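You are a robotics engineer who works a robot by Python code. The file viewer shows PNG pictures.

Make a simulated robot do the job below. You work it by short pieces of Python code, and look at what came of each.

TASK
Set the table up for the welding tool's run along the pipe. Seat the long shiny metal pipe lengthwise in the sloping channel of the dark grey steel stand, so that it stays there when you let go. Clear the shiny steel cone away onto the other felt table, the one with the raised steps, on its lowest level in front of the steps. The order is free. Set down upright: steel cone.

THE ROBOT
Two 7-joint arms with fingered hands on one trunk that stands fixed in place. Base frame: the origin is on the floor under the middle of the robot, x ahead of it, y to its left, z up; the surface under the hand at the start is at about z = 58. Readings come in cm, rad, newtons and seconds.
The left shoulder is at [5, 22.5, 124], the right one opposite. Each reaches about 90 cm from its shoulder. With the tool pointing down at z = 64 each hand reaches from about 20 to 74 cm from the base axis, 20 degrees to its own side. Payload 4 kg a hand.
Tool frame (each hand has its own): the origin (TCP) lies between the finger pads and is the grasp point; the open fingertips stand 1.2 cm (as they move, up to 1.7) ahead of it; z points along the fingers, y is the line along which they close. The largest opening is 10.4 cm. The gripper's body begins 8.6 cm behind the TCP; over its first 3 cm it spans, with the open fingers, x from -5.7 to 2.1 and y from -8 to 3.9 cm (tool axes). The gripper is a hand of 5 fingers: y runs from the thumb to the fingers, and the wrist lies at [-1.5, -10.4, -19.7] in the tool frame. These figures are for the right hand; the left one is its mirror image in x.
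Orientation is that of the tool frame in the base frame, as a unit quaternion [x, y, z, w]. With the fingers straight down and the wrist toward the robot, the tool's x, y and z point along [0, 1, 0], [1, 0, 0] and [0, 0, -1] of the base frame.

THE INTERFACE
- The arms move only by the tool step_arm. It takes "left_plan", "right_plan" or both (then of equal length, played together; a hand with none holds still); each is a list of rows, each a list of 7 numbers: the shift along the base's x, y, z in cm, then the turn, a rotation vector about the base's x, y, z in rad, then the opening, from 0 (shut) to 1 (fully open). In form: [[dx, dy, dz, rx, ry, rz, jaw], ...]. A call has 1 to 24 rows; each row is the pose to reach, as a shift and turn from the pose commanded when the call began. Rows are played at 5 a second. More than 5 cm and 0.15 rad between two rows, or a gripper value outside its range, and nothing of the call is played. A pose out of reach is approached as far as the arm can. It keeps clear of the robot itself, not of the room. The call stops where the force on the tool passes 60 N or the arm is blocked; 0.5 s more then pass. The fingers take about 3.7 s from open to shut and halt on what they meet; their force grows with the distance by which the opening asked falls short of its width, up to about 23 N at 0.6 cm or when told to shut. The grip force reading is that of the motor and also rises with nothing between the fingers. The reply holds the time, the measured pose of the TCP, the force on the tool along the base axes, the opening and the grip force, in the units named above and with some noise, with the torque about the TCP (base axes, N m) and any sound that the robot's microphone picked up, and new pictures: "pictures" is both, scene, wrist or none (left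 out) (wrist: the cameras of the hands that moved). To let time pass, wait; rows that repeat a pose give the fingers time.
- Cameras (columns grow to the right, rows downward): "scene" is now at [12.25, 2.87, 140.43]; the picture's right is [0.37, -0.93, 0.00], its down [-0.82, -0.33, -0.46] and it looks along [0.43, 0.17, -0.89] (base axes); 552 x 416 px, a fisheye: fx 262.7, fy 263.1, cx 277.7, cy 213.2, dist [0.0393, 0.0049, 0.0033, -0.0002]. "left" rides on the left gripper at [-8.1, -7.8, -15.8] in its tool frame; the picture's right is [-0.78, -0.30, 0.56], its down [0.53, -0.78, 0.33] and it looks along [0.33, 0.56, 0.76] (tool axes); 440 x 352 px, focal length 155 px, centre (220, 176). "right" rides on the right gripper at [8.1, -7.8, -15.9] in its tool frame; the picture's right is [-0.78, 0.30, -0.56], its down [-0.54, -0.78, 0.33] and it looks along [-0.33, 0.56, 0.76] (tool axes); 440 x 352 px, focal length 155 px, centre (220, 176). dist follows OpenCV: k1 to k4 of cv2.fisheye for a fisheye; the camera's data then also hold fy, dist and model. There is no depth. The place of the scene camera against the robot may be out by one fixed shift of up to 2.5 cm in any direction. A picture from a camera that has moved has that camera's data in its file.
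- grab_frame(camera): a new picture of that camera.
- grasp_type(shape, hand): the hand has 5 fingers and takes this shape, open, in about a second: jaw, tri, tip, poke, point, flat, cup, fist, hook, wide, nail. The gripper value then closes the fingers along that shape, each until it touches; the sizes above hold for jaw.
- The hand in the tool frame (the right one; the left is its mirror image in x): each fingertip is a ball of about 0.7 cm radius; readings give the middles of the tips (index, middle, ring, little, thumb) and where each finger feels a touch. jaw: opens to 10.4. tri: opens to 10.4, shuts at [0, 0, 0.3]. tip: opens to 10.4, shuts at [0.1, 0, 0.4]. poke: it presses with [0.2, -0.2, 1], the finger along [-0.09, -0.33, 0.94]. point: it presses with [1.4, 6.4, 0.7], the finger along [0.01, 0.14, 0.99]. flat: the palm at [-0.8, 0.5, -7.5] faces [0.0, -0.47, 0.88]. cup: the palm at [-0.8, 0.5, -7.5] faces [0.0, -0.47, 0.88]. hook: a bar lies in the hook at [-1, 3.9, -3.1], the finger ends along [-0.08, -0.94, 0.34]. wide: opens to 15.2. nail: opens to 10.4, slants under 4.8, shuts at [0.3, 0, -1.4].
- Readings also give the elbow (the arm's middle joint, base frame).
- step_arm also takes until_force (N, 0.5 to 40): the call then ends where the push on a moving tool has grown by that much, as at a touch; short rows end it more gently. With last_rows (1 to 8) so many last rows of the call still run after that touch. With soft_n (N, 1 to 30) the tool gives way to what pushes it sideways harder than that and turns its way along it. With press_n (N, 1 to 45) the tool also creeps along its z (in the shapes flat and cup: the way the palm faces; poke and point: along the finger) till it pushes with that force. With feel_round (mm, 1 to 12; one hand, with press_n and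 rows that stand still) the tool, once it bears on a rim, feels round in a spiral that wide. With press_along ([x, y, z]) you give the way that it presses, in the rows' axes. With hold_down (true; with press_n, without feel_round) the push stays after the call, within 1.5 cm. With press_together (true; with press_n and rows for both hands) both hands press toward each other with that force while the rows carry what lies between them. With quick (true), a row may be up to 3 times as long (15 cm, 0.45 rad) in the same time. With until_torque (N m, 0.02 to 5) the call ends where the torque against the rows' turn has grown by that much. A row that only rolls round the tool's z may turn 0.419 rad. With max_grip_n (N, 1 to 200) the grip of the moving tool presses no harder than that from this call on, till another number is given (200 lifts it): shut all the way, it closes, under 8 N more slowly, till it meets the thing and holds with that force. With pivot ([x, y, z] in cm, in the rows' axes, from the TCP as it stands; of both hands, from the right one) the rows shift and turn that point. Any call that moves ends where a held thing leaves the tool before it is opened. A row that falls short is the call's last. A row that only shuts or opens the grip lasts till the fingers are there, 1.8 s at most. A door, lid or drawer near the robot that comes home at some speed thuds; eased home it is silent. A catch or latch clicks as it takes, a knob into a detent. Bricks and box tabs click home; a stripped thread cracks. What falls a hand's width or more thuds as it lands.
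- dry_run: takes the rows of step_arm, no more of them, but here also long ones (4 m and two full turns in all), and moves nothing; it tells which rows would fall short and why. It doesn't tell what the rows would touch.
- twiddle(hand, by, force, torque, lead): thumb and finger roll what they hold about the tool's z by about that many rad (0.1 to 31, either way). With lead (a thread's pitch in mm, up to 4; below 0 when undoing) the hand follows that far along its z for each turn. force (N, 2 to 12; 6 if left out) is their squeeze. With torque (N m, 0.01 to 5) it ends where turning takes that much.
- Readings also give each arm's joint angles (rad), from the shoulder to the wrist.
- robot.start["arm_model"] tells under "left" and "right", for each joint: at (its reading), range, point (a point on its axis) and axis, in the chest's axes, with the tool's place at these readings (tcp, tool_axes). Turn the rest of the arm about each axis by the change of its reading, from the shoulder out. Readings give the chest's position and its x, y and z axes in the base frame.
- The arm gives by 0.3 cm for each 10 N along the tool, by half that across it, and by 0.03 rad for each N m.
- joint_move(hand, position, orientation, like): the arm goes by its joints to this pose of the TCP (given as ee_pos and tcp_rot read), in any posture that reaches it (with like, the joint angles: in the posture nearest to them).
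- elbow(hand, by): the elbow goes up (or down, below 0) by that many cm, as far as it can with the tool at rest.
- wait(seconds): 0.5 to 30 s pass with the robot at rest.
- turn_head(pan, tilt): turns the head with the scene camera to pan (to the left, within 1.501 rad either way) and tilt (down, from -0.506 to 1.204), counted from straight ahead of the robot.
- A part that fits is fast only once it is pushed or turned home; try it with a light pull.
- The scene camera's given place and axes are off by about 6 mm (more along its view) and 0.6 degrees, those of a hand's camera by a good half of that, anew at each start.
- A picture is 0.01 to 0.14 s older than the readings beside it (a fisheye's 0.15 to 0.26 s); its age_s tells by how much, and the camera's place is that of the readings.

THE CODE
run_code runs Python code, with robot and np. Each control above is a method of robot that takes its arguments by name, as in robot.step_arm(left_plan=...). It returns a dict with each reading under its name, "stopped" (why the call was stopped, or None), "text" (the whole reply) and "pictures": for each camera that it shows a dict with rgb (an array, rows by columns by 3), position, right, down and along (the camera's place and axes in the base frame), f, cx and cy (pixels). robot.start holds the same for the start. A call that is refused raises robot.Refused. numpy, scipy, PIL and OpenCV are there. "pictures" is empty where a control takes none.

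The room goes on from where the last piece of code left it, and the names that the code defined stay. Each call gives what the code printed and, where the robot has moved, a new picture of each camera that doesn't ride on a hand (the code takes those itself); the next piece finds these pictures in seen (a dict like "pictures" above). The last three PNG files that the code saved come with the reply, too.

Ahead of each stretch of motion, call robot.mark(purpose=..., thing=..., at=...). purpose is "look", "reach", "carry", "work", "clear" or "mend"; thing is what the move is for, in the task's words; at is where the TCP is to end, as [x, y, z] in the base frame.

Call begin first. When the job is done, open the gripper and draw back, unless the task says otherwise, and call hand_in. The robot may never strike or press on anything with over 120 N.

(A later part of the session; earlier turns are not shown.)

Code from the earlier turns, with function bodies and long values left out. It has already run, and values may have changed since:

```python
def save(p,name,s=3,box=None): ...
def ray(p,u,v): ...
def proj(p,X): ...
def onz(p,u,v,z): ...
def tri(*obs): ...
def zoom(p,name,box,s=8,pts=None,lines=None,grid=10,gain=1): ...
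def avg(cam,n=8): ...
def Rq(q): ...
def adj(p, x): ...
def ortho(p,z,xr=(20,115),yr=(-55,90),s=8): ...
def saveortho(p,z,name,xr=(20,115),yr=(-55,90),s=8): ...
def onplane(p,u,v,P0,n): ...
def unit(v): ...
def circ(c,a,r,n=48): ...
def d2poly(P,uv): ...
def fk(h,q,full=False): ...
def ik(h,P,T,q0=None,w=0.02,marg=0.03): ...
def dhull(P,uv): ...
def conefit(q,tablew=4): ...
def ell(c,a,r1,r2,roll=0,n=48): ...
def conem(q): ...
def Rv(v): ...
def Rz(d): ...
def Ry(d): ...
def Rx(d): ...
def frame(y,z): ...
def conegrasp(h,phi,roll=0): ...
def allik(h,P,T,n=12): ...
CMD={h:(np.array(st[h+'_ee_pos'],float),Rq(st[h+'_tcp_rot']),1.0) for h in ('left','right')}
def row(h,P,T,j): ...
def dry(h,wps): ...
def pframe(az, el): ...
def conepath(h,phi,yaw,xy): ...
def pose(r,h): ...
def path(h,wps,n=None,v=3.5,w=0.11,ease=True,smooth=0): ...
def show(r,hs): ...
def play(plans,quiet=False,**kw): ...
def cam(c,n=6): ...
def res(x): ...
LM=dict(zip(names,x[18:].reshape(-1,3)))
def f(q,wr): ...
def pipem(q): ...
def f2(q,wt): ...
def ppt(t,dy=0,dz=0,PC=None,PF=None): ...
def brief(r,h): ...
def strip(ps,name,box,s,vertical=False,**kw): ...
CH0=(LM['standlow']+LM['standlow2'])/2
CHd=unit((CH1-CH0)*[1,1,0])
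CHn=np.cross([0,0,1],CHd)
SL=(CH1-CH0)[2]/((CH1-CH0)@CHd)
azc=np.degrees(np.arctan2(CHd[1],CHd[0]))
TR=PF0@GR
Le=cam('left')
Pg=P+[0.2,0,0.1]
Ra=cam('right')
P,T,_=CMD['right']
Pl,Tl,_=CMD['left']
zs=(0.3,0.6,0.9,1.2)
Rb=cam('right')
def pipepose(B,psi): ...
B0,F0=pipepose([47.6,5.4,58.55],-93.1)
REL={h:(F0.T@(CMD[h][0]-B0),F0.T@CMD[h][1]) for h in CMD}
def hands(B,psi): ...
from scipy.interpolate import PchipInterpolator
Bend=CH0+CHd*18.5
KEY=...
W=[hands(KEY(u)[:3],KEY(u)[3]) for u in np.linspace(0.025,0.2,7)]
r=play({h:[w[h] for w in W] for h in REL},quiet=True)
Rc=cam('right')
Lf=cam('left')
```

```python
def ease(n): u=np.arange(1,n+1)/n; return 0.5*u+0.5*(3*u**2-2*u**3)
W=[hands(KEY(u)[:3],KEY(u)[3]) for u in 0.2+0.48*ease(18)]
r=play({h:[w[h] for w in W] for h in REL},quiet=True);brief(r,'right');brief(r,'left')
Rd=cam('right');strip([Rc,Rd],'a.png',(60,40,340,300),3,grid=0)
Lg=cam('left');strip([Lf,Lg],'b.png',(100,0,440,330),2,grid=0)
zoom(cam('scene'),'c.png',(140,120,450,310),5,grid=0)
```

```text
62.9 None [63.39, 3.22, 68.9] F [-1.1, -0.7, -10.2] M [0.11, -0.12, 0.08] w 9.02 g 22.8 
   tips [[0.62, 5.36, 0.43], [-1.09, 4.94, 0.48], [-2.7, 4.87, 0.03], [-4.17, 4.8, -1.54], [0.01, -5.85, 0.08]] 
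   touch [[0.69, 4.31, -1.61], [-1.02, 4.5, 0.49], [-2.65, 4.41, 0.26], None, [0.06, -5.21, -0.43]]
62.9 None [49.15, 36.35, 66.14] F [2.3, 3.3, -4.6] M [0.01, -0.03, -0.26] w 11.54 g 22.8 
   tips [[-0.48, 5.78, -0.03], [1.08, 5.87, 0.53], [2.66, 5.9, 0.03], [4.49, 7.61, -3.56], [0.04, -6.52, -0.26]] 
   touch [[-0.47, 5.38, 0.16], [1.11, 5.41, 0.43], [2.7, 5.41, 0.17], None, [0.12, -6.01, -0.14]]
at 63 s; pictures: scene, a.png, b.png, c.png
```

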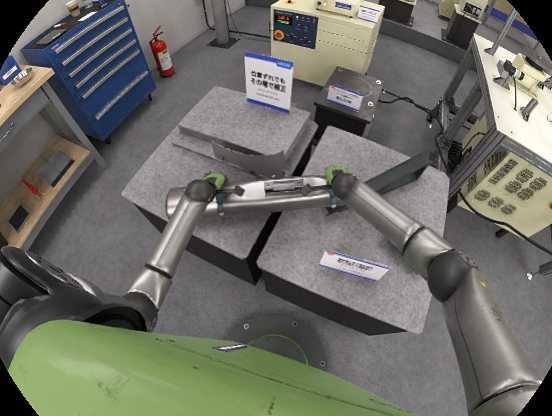

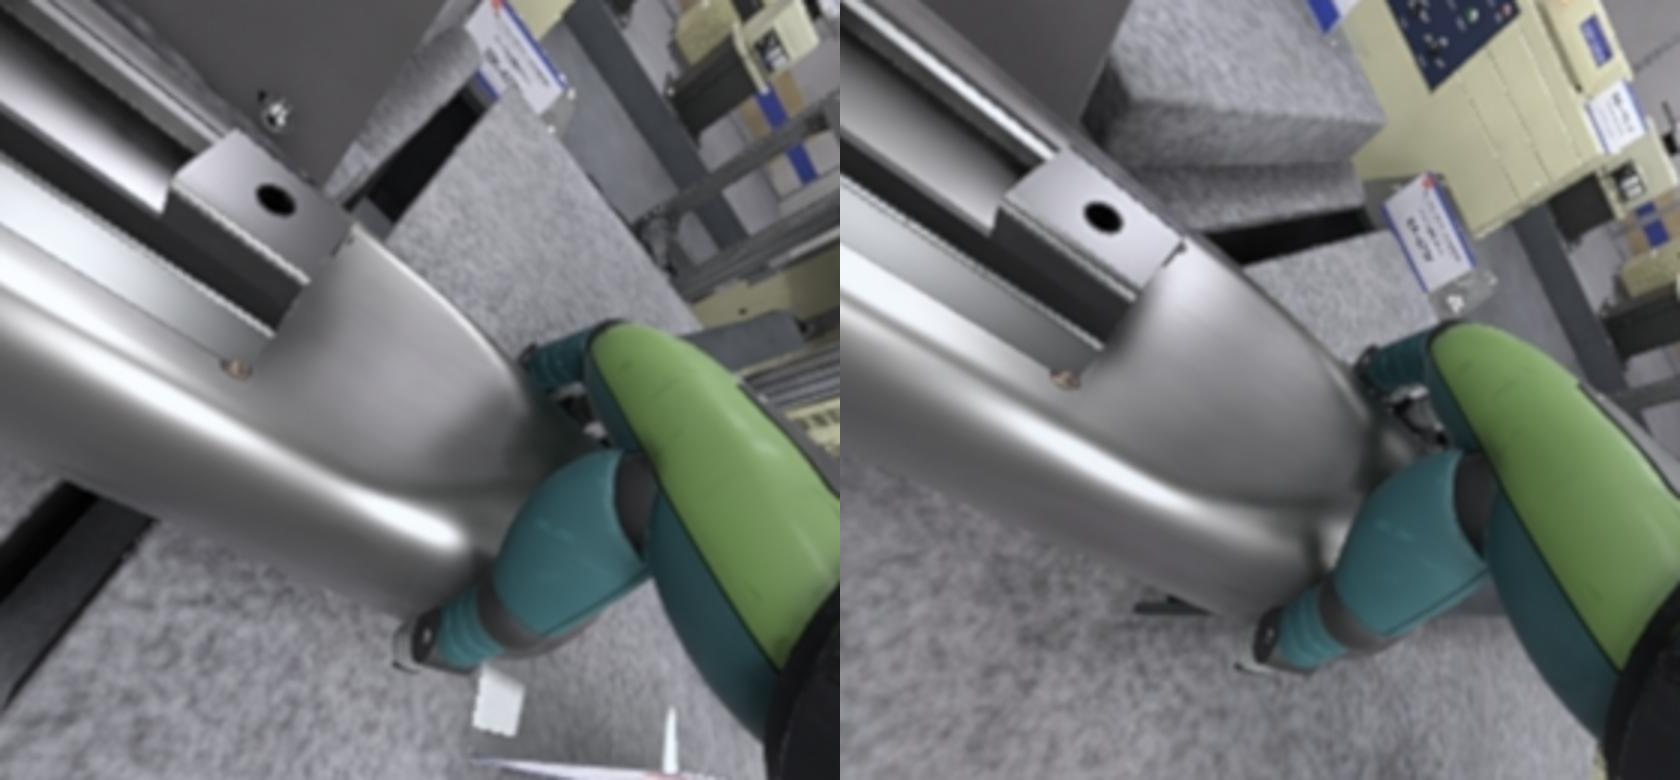

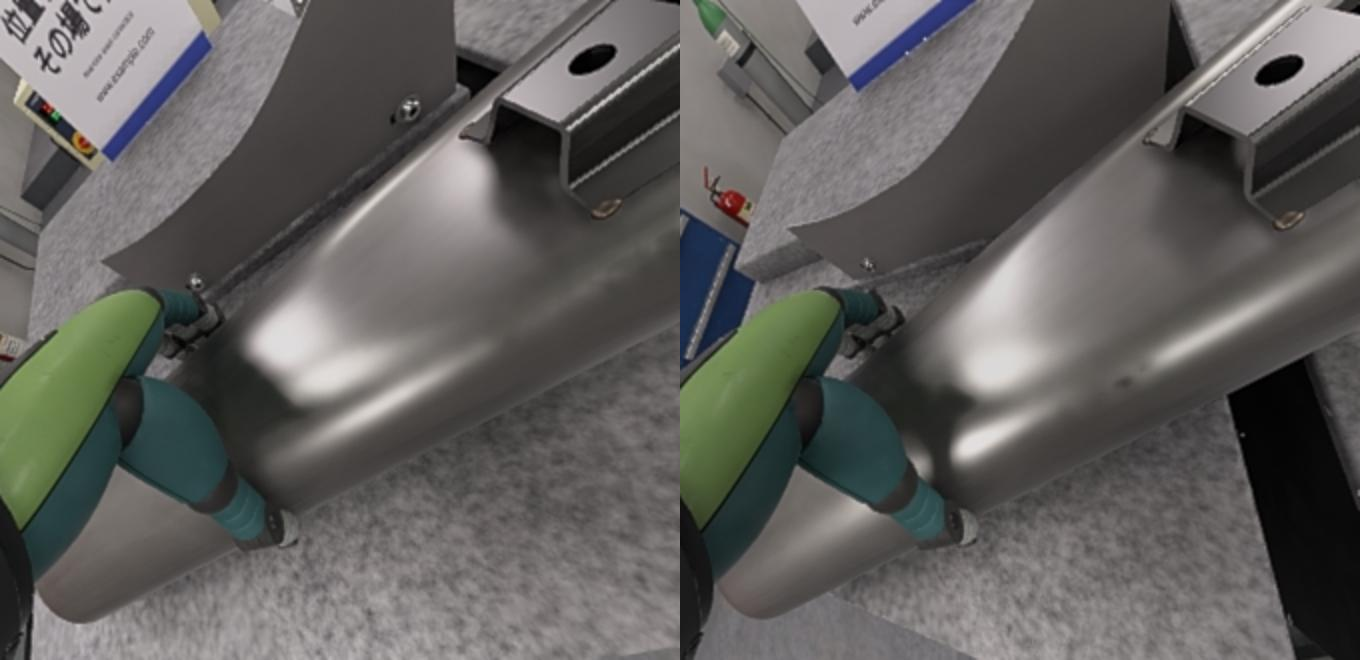

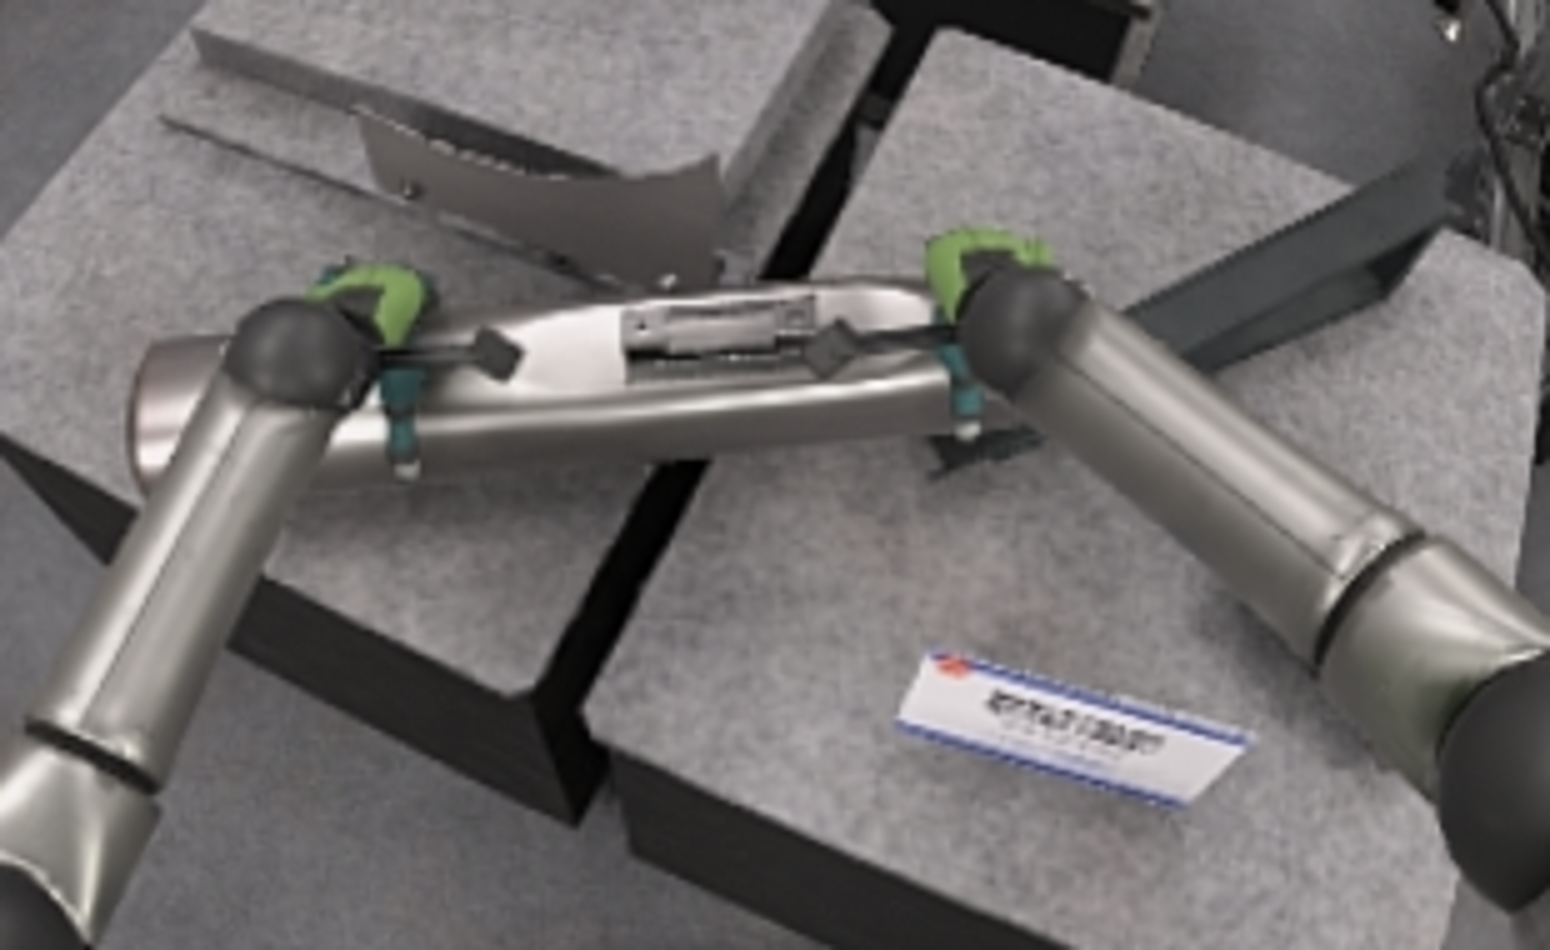

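```python
def chc(X): X=np.array(X);return np.array([(X-CH0)@CHd,(X-CH0)@CHn,X[2]])
def centres(r):
    for h,cy in (('right',-0.37),('left',-0.3)):
        P,T=pose(r,h);print(h,'pipe centre s,n,z',chc(P+T@[0,cy,0]),'cmd',chc(CMD[h][0]+T@[0,cy,0]),'F s,n,z',np.array([CHd,CHn,[0,0,1]])@r.get(h+'_mean force',r[h+'_wrist_force']))
centres(r)
k0=KEY(0.68);print(k0,chc(k0[:3]))
SE=20.5
Bend=CH0+CHd*SE+CHn*0.15;Bend[2]=CH0[2]+SL*SE+1.1
k1=np.r_[Bend,azc]
ks=[k0+(k1-k0)*u for u in ease(18)]
W=[hands(k[:3],k[3]) for k in ks]
d=robot.dry_run(**{h+'_plan':[row(h,*w[h]) for w in W] for h in REL});print(d['text'])
if 'every row' in d['text']:
    r=play({h:[w[h] for w in W] for h in REL},quiet=True);brief(r,'right');brief(r,'left');centres(r)
    Re=cam('right');Lh=cam('left')
    RAILS=[np.linspace(LM['standlow'],LM['hi_far'],20),np.linspace(LM['standlow2'],LM['hi_near'],20)]
    strip([Rd,Re],'a.png',(0,40,340,340),2.5,grid=0)
    zoom(Lh,'b.png',(0,0,440,352),2,grid=0)
    zoom(cam('scene'),'c.png',(170,120,470,310),5,grid=0,lines=RAILS)
```

```text
right pipe centre s,n,z [ 2.832  1.55  68.882] cmd [ 2.856  1.428 69.04 ] F s,n,z [ -0.265  -1.277 -10.2  ]
left pipe centre s,n,z [-30.827  14.512  66.138] cmd [-30.261  13.415  65.909] F s,n,z [-0.762  3.95  -4.6  ]
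[ 65.001  -0.873  63.499 -65.531] [ 7.018  0.198 63.499]
every row is in reach
left fingertips at the last pose, as now bent (base frame): [[51.7, 22.4, 67.1], [50.7, 23.6, 66.5], [49.6, 24.8, 66.8], [49.4, 27.5, 70.3], [42.3, 14.5, 67.2]]
right fingertips at the last pose, as now bent (base frame): [[74.8, -3.1, 71.1], [75.7, -4.6, 71.3], [76.7, -5.7, 72.0], [77.4, -6.7, 73.9], [67.2, -11.2, 71.0]]
67.0 None [71.31, -7.15, 71.42] F [1.5, -2.1, -10.6] M [0.13, -0.05, 0.05] w 8.96 g 22.9 
   tips [[0.56, 5.13, 0.53], [-1.09, 4.94, 0.48], [-2.64, 4.85, 0.22], [-4.17, 4.8, -1.54], [0.01, -5.85, 0.08]] 
   touch [[0.82, 4.28, -1.08], [-1.11, 4.4, 0.47], [-2.79, 4.29, 0.21], None, [0.04, -5.28, -0.11]]
67.0 None [47.08, 19.16, 66.94] F [-1.7, 6.3, -3.0] M [0.1, -0.11, -0.23] w 11.44 g 23.0 
   tips [[-0.5, 5.77, 0.12], [1.21, 5.86, 0.44], [2.82, 5.85, 0.03], [4.49, 7.61, -3.56], [0.19, -6.45, -0.14]] 
   touch [[-0.55, 5.41, 0.13], [1.24, 5.58, 0.36], [2.81, 5.42, 0.2], None, [0.24, -5.96, -0.12]]
right pipe centre s,n,z [15.914 -0.027 71.401] cmd [15.899 -0.098 71.434] F s,n,z [  2.551  -0.389 -10.6  ]
left pipe centre s,n,z [-19.847   1.021  66.937] cmd [-19.123  -0.002  66.564] F s,n,z [-5.701  3.174 -3.   ]
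at 67 s; pictures: scene, a.png, b.png, c.png
```

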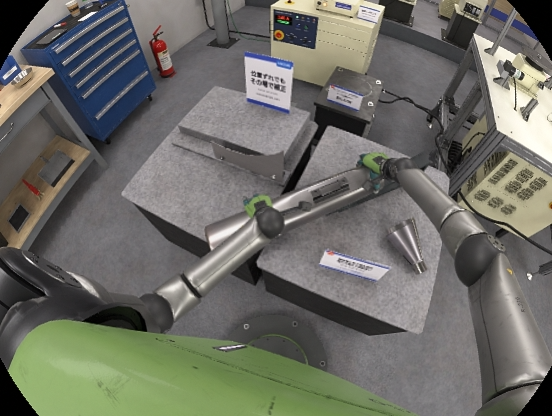

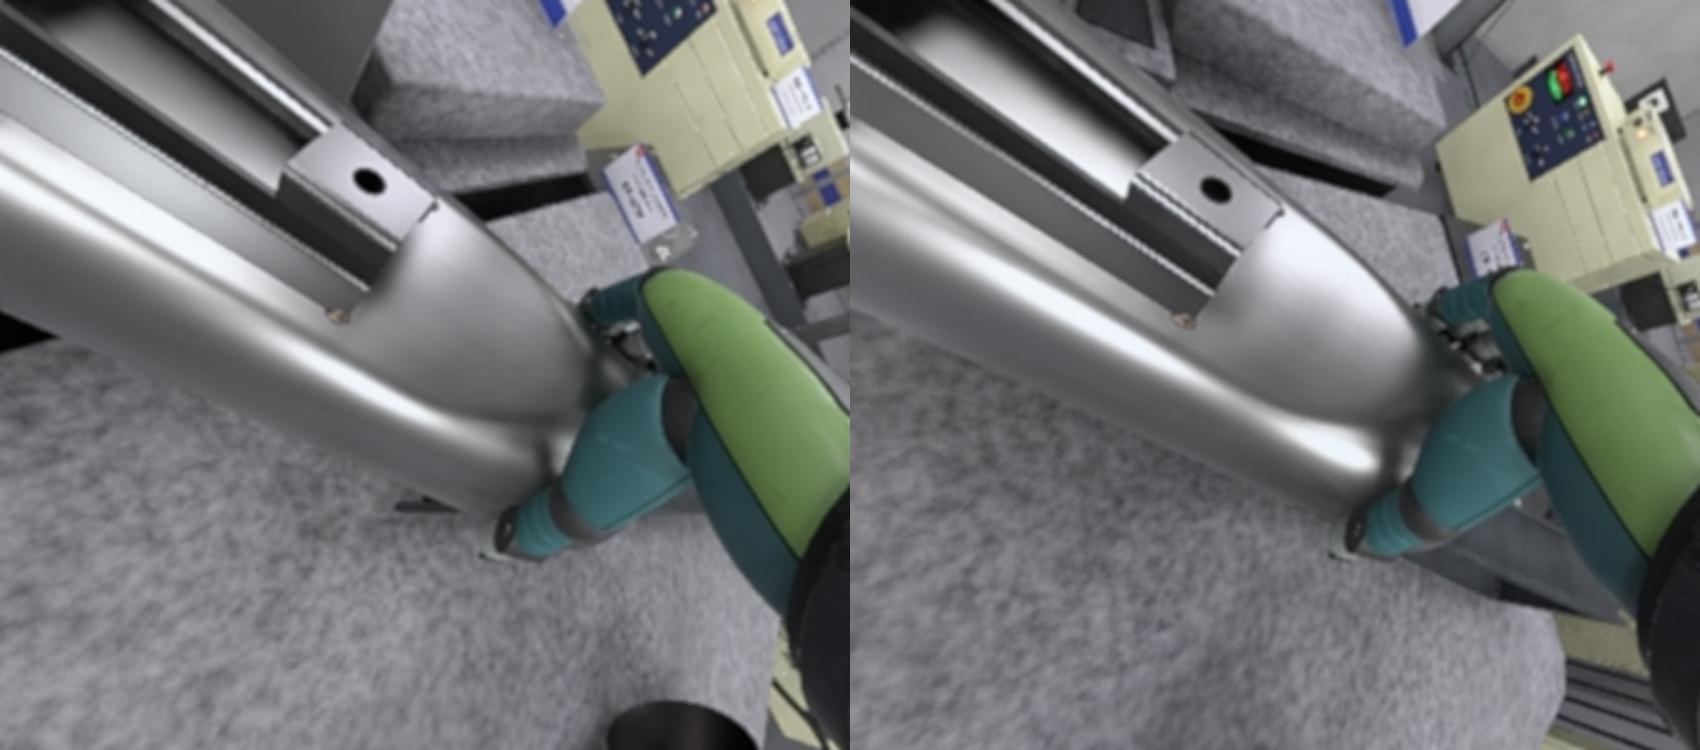

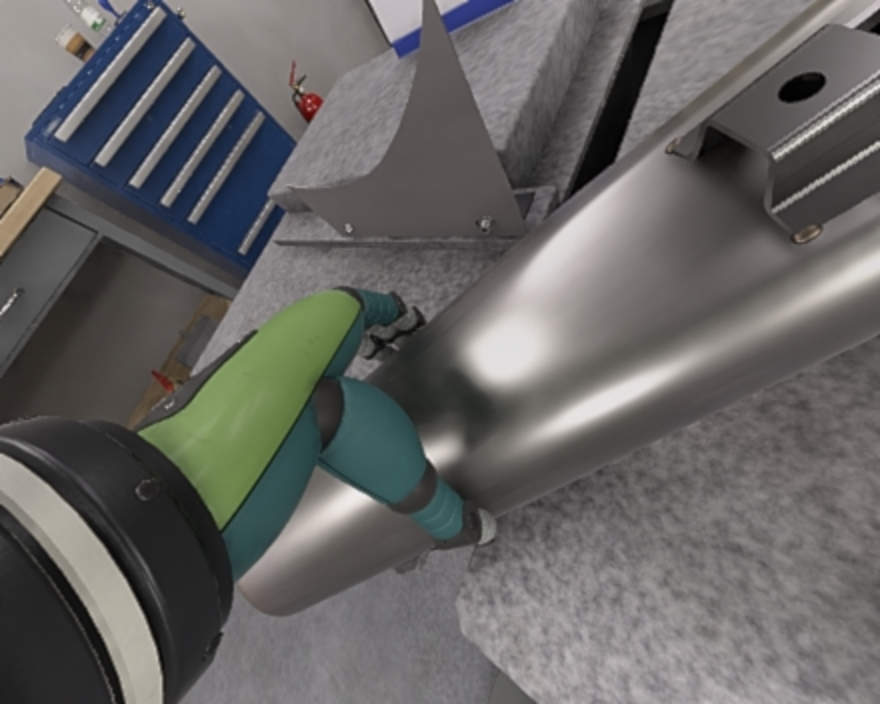

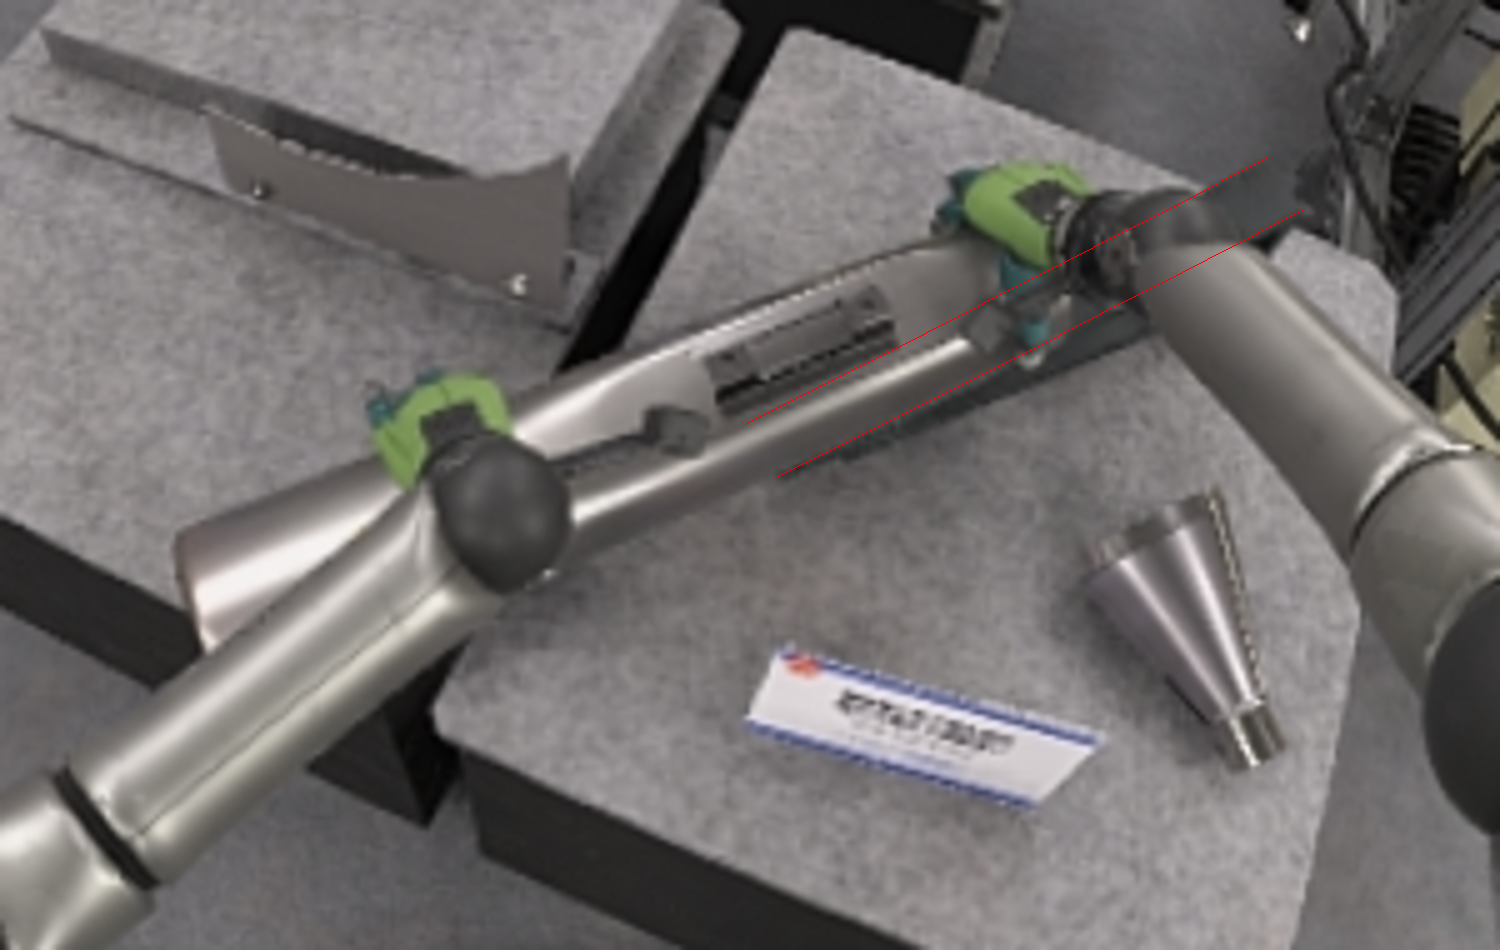

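```python
Pr,Tr,_=CMD['right'];Pl,Tl,_=CMD['left']
zs=np.arange(1,12)*0.25
pr=[(Pr-[0,0,z],Rv(CHn*z/56)@Tr,0) for z in zs]
pl=[(Pl-[0,0,z*0.32]-CHn*min(z,0.9),Rv(CHn*z/56)@Tl,0) for z in zs]
r=play(dict(right=pr,left=pl),until_force=8,quiet=True);brief(r,'right');brief(r,'left');centres(r)
Rg=cam('right');zoom(Rg,'a.png',(0,0,440,352),3,grid=0,lines=RAILS)
zoom(cam('scene'),'c.png',(170,120,470,310),5,grid=0,lines=RAILS)
```

```text
68.8 stopped in row 7 (right hand): the force on the tool changed by as much as was asked; the commanded pose now lies on the row's line, as far along as the tool got [71.56, -7.33, 70.64] F [2.6, -3.7, -8.7] M [0.08, -0.07, 0.22] w 8.97 g 23.7 
   tips [[0.67, 4.98, 0.56], [-1.09, 4.94, 0.48], [-2.71, 4.86, 0.22], [-4.17, 4.8, -1.54], [-0.08, -5.8, 0.16]] 
   touch [[0.67, 4.17, -1.14], [-1.18, 4.41, 0.47], [-2.73, 4.42, 0.32], None, [-0.09, -5.34, 0.04]]
68.8 stopped in row 7 (right hand): the force on the tool changed by as much as was asked; the commanded pose now lies on the row's line, as far along as the tool got [46.6, 18.54, 66.6] F [-1.1, 0.7, 0.2] M [-0.02, 0.01, -0.01] w 11.43 g 23.0 
   tips [[-0.5, 5.77, 0.12], [1.2, 5.77, 0.54], [2.82, 5.76, 0.06], [4.6, 7.69, -3.8], [0.01, -6.48, -0.21]] 
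   touch [[-0.49, 5.41, 0.19], [1.21, 5.37, 0.46], [2.82, 5.33, 0.26], None, [0.01, -5.99, -0.04]]
right pipe centre s,n,z [16.219  0.027 70.621] cmd [16.219  0.027 70.621] F s,n,z [ 4.465 -0.716 -8.7  ]
left pipe centre s,n,z [-19.736   0.245  66.598] cmd [-19.736   0.245  66.598] F s,n,z [-1.269 -0.3    0.2  ]
at 69 s; pictures: scene, a.png, c.png
```

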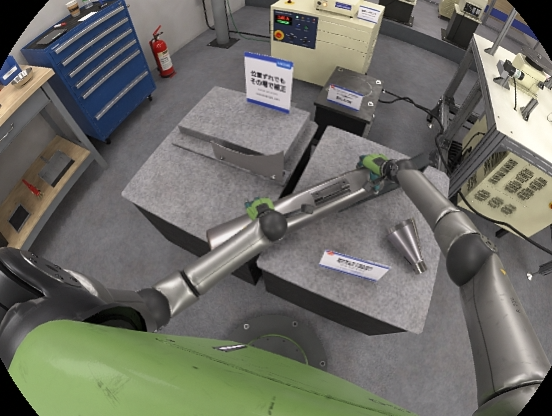

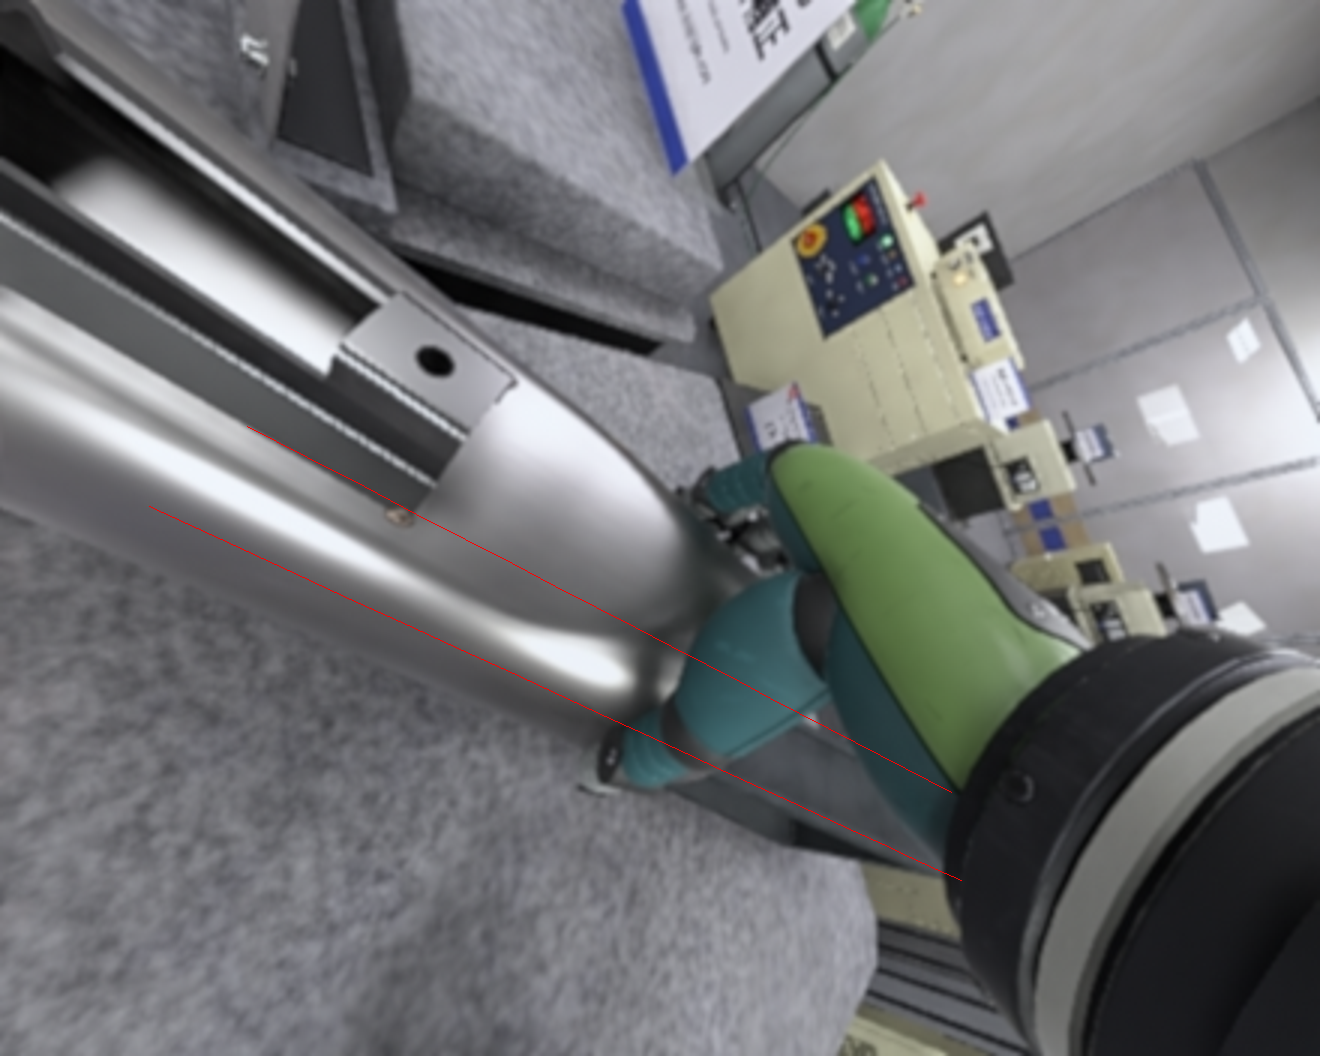

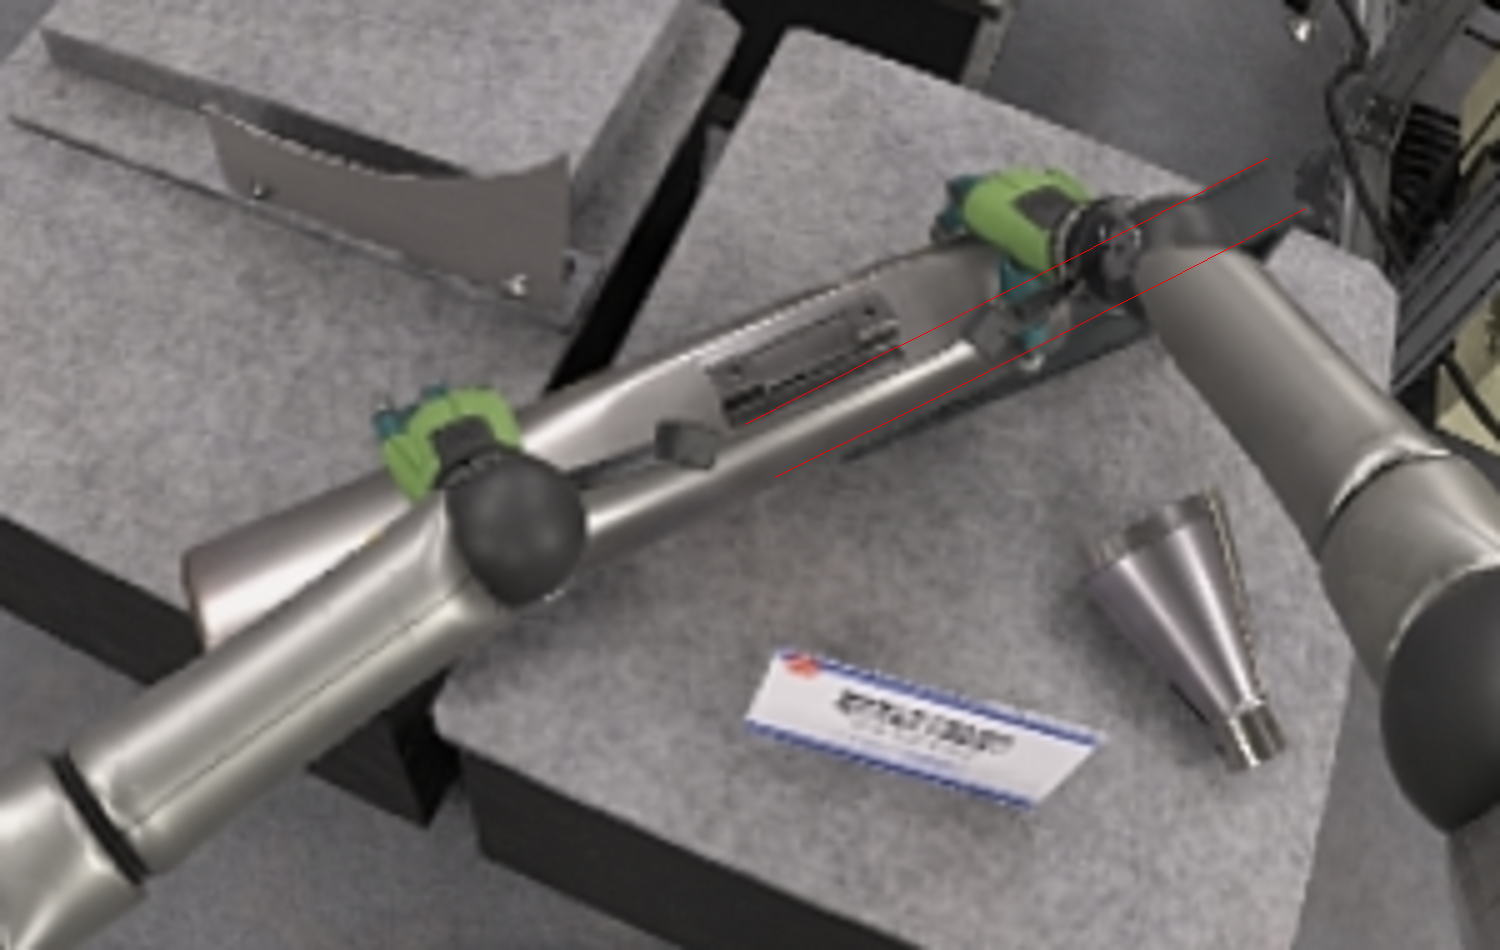

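```python
Pr,Tr,_=CMD['right']
r=play(dict(right=[(Pr-[0,0,z],Tr,0) for z in (0.15,0.3,0.4)]),quiet=True);brief(r,'right');brief(r,'left');centres(r)
def cp(s,n,z): X=CH0+CHd*s+CHn*n;X[2]=z;return X
PFc=pframe(azc,6.6);ax_=-PFc[:,0]
WE=ell(cp(-39.3,0.35,62.9),ax_,6.3,4.9)
Lh=cam('left');zoom(Lh,'b.png',(80,130,320,340),5,grid=0,lines=[WE])
zoom(cam('scene'),'c.png',(190,190,290,280),10,grid=0,lines=[WE])
TP=pframe(azc,0)@Ry(-56)
w=[(cp(-30,0.8,69),pframe(azc,0)@Ry(-30),1),(cp(-37,0.8,68),TP,1),(cp(-35,0.8,65),TP,1),(cp(-20,0.5,65.2),TP,1),(cp(-5,0.5,66),TP,1),(cp(3,0.5,67.5),TP,1),(cp(5,0.5,68),TP,1)]
dry('left',w)
q=np.array(r['left_joint angles'])
for P,T,_ in w:
    q,e=ik('left',P,T,q);pts=fk('left',q,True)[2];print(q,round(e,2),pts[3],pts[5])
```

```text
69.7 None [71.46, -7.13, 70.66] F [0.6, -2.5, -0.1] M [-0.02, 0.05, 0.28] w 9.05 g 22.5 
   tips [[0.48, 5.02, 0.53], [-1.05, 4.82, 0.62], [-2.84, 4.71, 0.23], [-4.17, 4.8, -1.54], [-0.14, -5.8, 0.05]] 
   touch [[0.7, 4.15, -1.11], [-1.03, 4.34, 0.6], [-2.75, 4.23, 0.26], None, [-0.03, -5.4, -0.13]]
69.7 None [46.59, 18.54, 66.61] F [-0.6, 1.6, -1.6] M [-0.03, 0.0, -0.06] w 11.43 g 23.1 
   tips [[-0.5, 5.77, 0.12], [1.2, 5.77, 0.54], [2.82, 5.76, 0.06], [4.53, 7.5, -3.63], [0.01, -6.48, -0.21]] 
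   touch [[-0.52, 5.3, 0.28], [1.17, 5.42, 0.29], [2.78, 5.36, 0.3], None, [-0.08, -5.94, -0.1]]
right pipe centre s,n,z [16.006  0.095 70.641] cmd [16.219  0.027 70.221] F s,n,z [ 2.21  -1.313 -0.1  ]
left pipe centre s,n,z [-19.743   0.238  66.608] cmd [-19.736   0.245  66.598] F s,n,z [-1.565  0.686 -1.6  ]
every row is in reach
left fingertips at the last pose, as now bent (base frame): [[68.2, 4.5, 68.4], [67.8, 5.0, 66.7], [66.9, 5.9, 65.6], [65.3, 10.1, 66.4], [59.0, -3.6, 68.1]]
[-0.405  0.456 -0.25   1.876 -0.296 -0.724  1.638] 0.0 [-5.674 37.462 94.153] [24.348 26.798 85.328]
[-0.615  0.383  0.022  1.643 -0.181  0.09   1.719] 0.0 [-12.087  35.609  96.344] [15.264 36.137 77.781]
[-0.528  0.326 -0.005  1.521 -0.206  0.131  1.687] 0.0 [-9.969 33.694 94.348] [16.659 34.703 74.781]
[-0.273  0.109 -0.094  1.443 -0.31  -0.058  1.591] 0.0 [-2.48  26.114 89.947] [26.903 23.742 74.981]
[ 0.015 -0.183 -0.016  1.174 -0.483 -0.094  1.484] 0.0 [ 7.505 16.11  89.627] [37.363 12.99  75.782]
[ 0.207 -0.37   0.184  0.966 -0.632 -0.046  1.386] 0.0 [13.658 10.194 92.342] [42.941  7.255 77.282]
[ 0.257 -0.371  0.162  0.902 -1.275 -0.067  2.046] 0.0 [15.221 10.102 92.848] [44.335  5.824 77.781]
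at 70 s; pictures: scene, b.png, c.png
```

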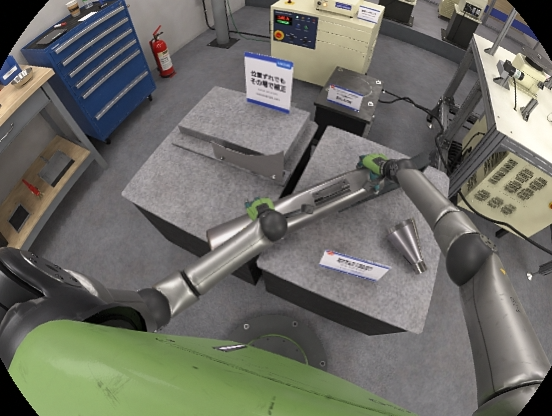

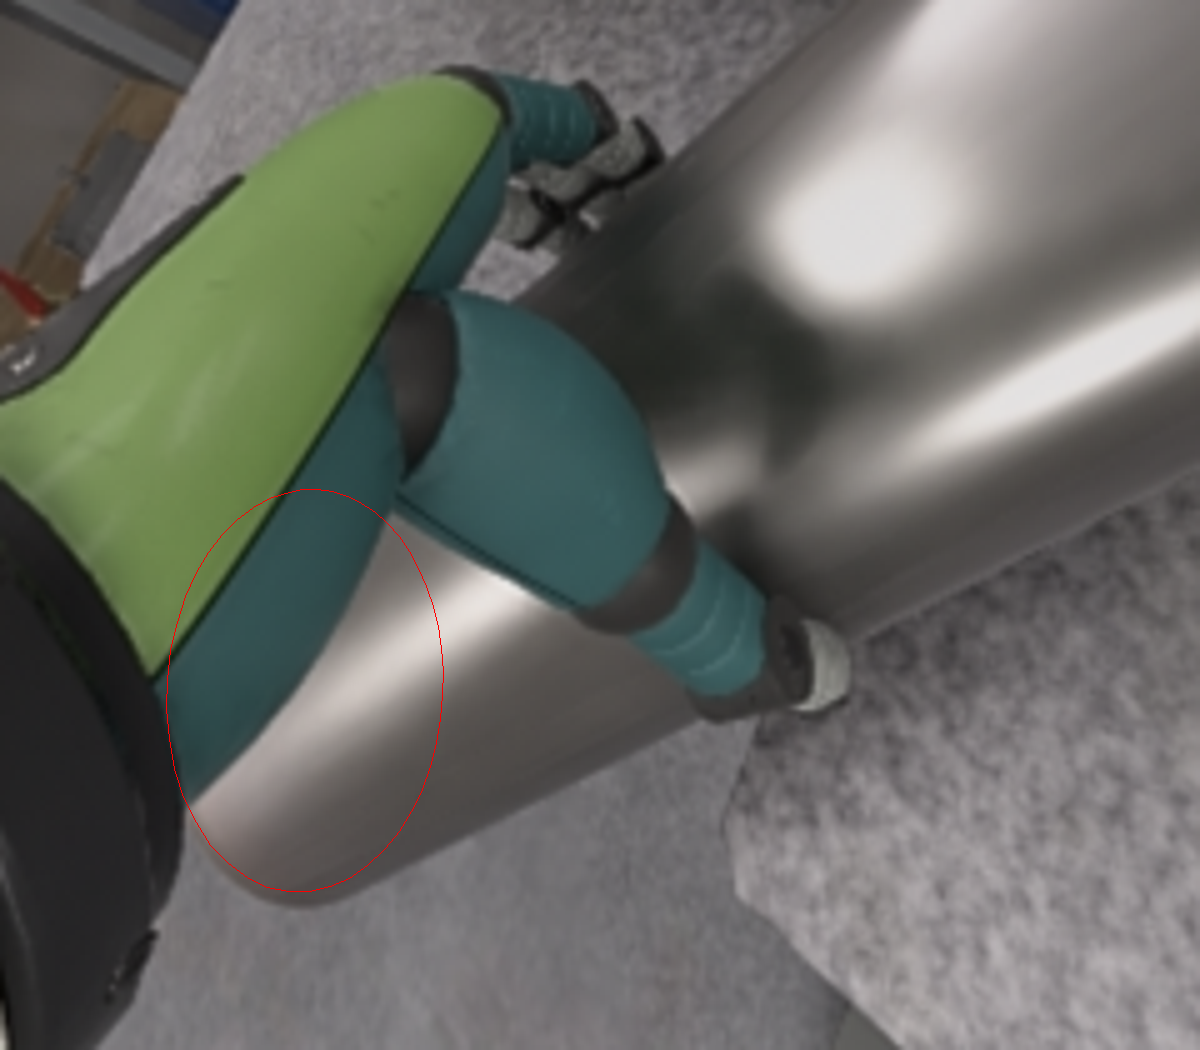

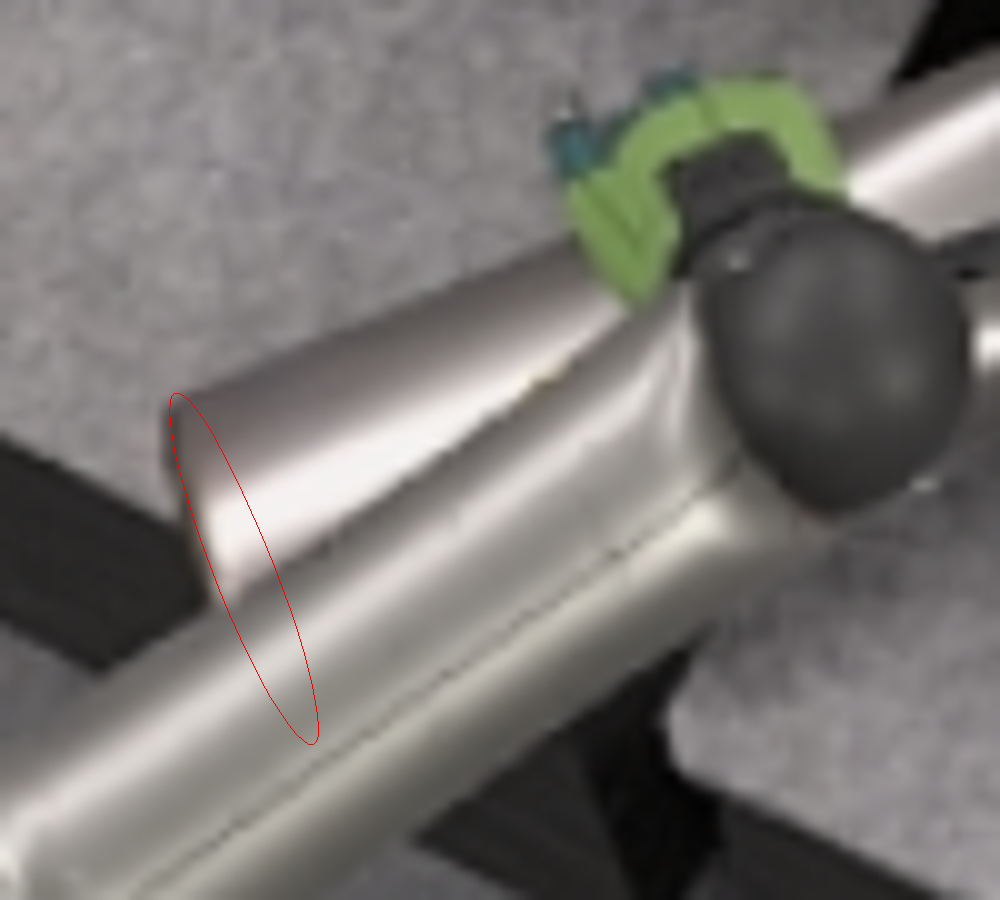

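```python
robot.mark(purpose='reach',thing='long shiny metal pipe',at=[float(v) for v in cp(-33,0.5,65.3)])
P,T,_=CMD['left']
r=play(dict(left=[(P,T,1)]),quiet=True);brief(r,'left')
r=play(dict(left=path('left',[(cp(-27,0.2,68.5),pframe(azc,0)@Ry(-24),1),(cp(-37.3,0.4,67.8),pframe(azc,0)@Ry(-52),1),(cp(-36.8,0.5,65.2),TP,1)],v=2.2,w=0.085,smooth=1)),quiet=True);brief(r,'left');brief(r,'right')
WE=ell(cp(-39.6,0.0,63.0),ax_,6.3,4.9)
Lh=cam('left');zoom(Lh,'b.png',(0,0,440,352),3,grid=0,lines=[WE])
zoom(cam('scene'),'c.png',(140,130,440,310),5,grid=0,lines=[WE]+RAILS)
```

```text
71.1 None [46.55, 18.38, 66.5] F [-0.43, 0.72, -0.36] M [-0.03, -0.01, -0.02] w 15.12 g 0.0 
   tips [[-0.6, 8.31, -1.39], [1.08, 8.34, -1.26], [2.78, 8.3, -1.7], [4.54, 7.77, -3.81], [0.01, -8.41, -1.5]] 
   touch None
74.1 None [34.78, 30.81, 65.03] F [-0.6, 0.0, 0.7] M [0.01, -0.03, 0.0] w 15.18 g 0.1 
   tips [[-0.6, 8.31, -1.39], [1.08, 8.34, -1.26], [2.78, 8.3, -1.7], [4.54, 7.77, -3.81], [0.01, -8.41, -1.5]] 
   touch None
74.1 None [71.46, -7.12, 70.67] F [1.8, -3.6, -1.8] M [-0.04, 0.07, 0.4] w 9.11 g 22.5 
   tips [[0.53, 4.97, 0.44], [-1.25, 4.74, 0.61], [-2.85, 4.66, 0.14], [-4.17, 4.8, -1.54], [-0.12, -5.94, 0.07]] 
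   touch [[0.56, 4.12, -1.11], [-1.07, 4.36, 0.59], [-2.77, 4.17, 0.2], None, [-0.15, -5.41, -0.14]]
at 74 s; pictures: scene, b.png, c.png
```

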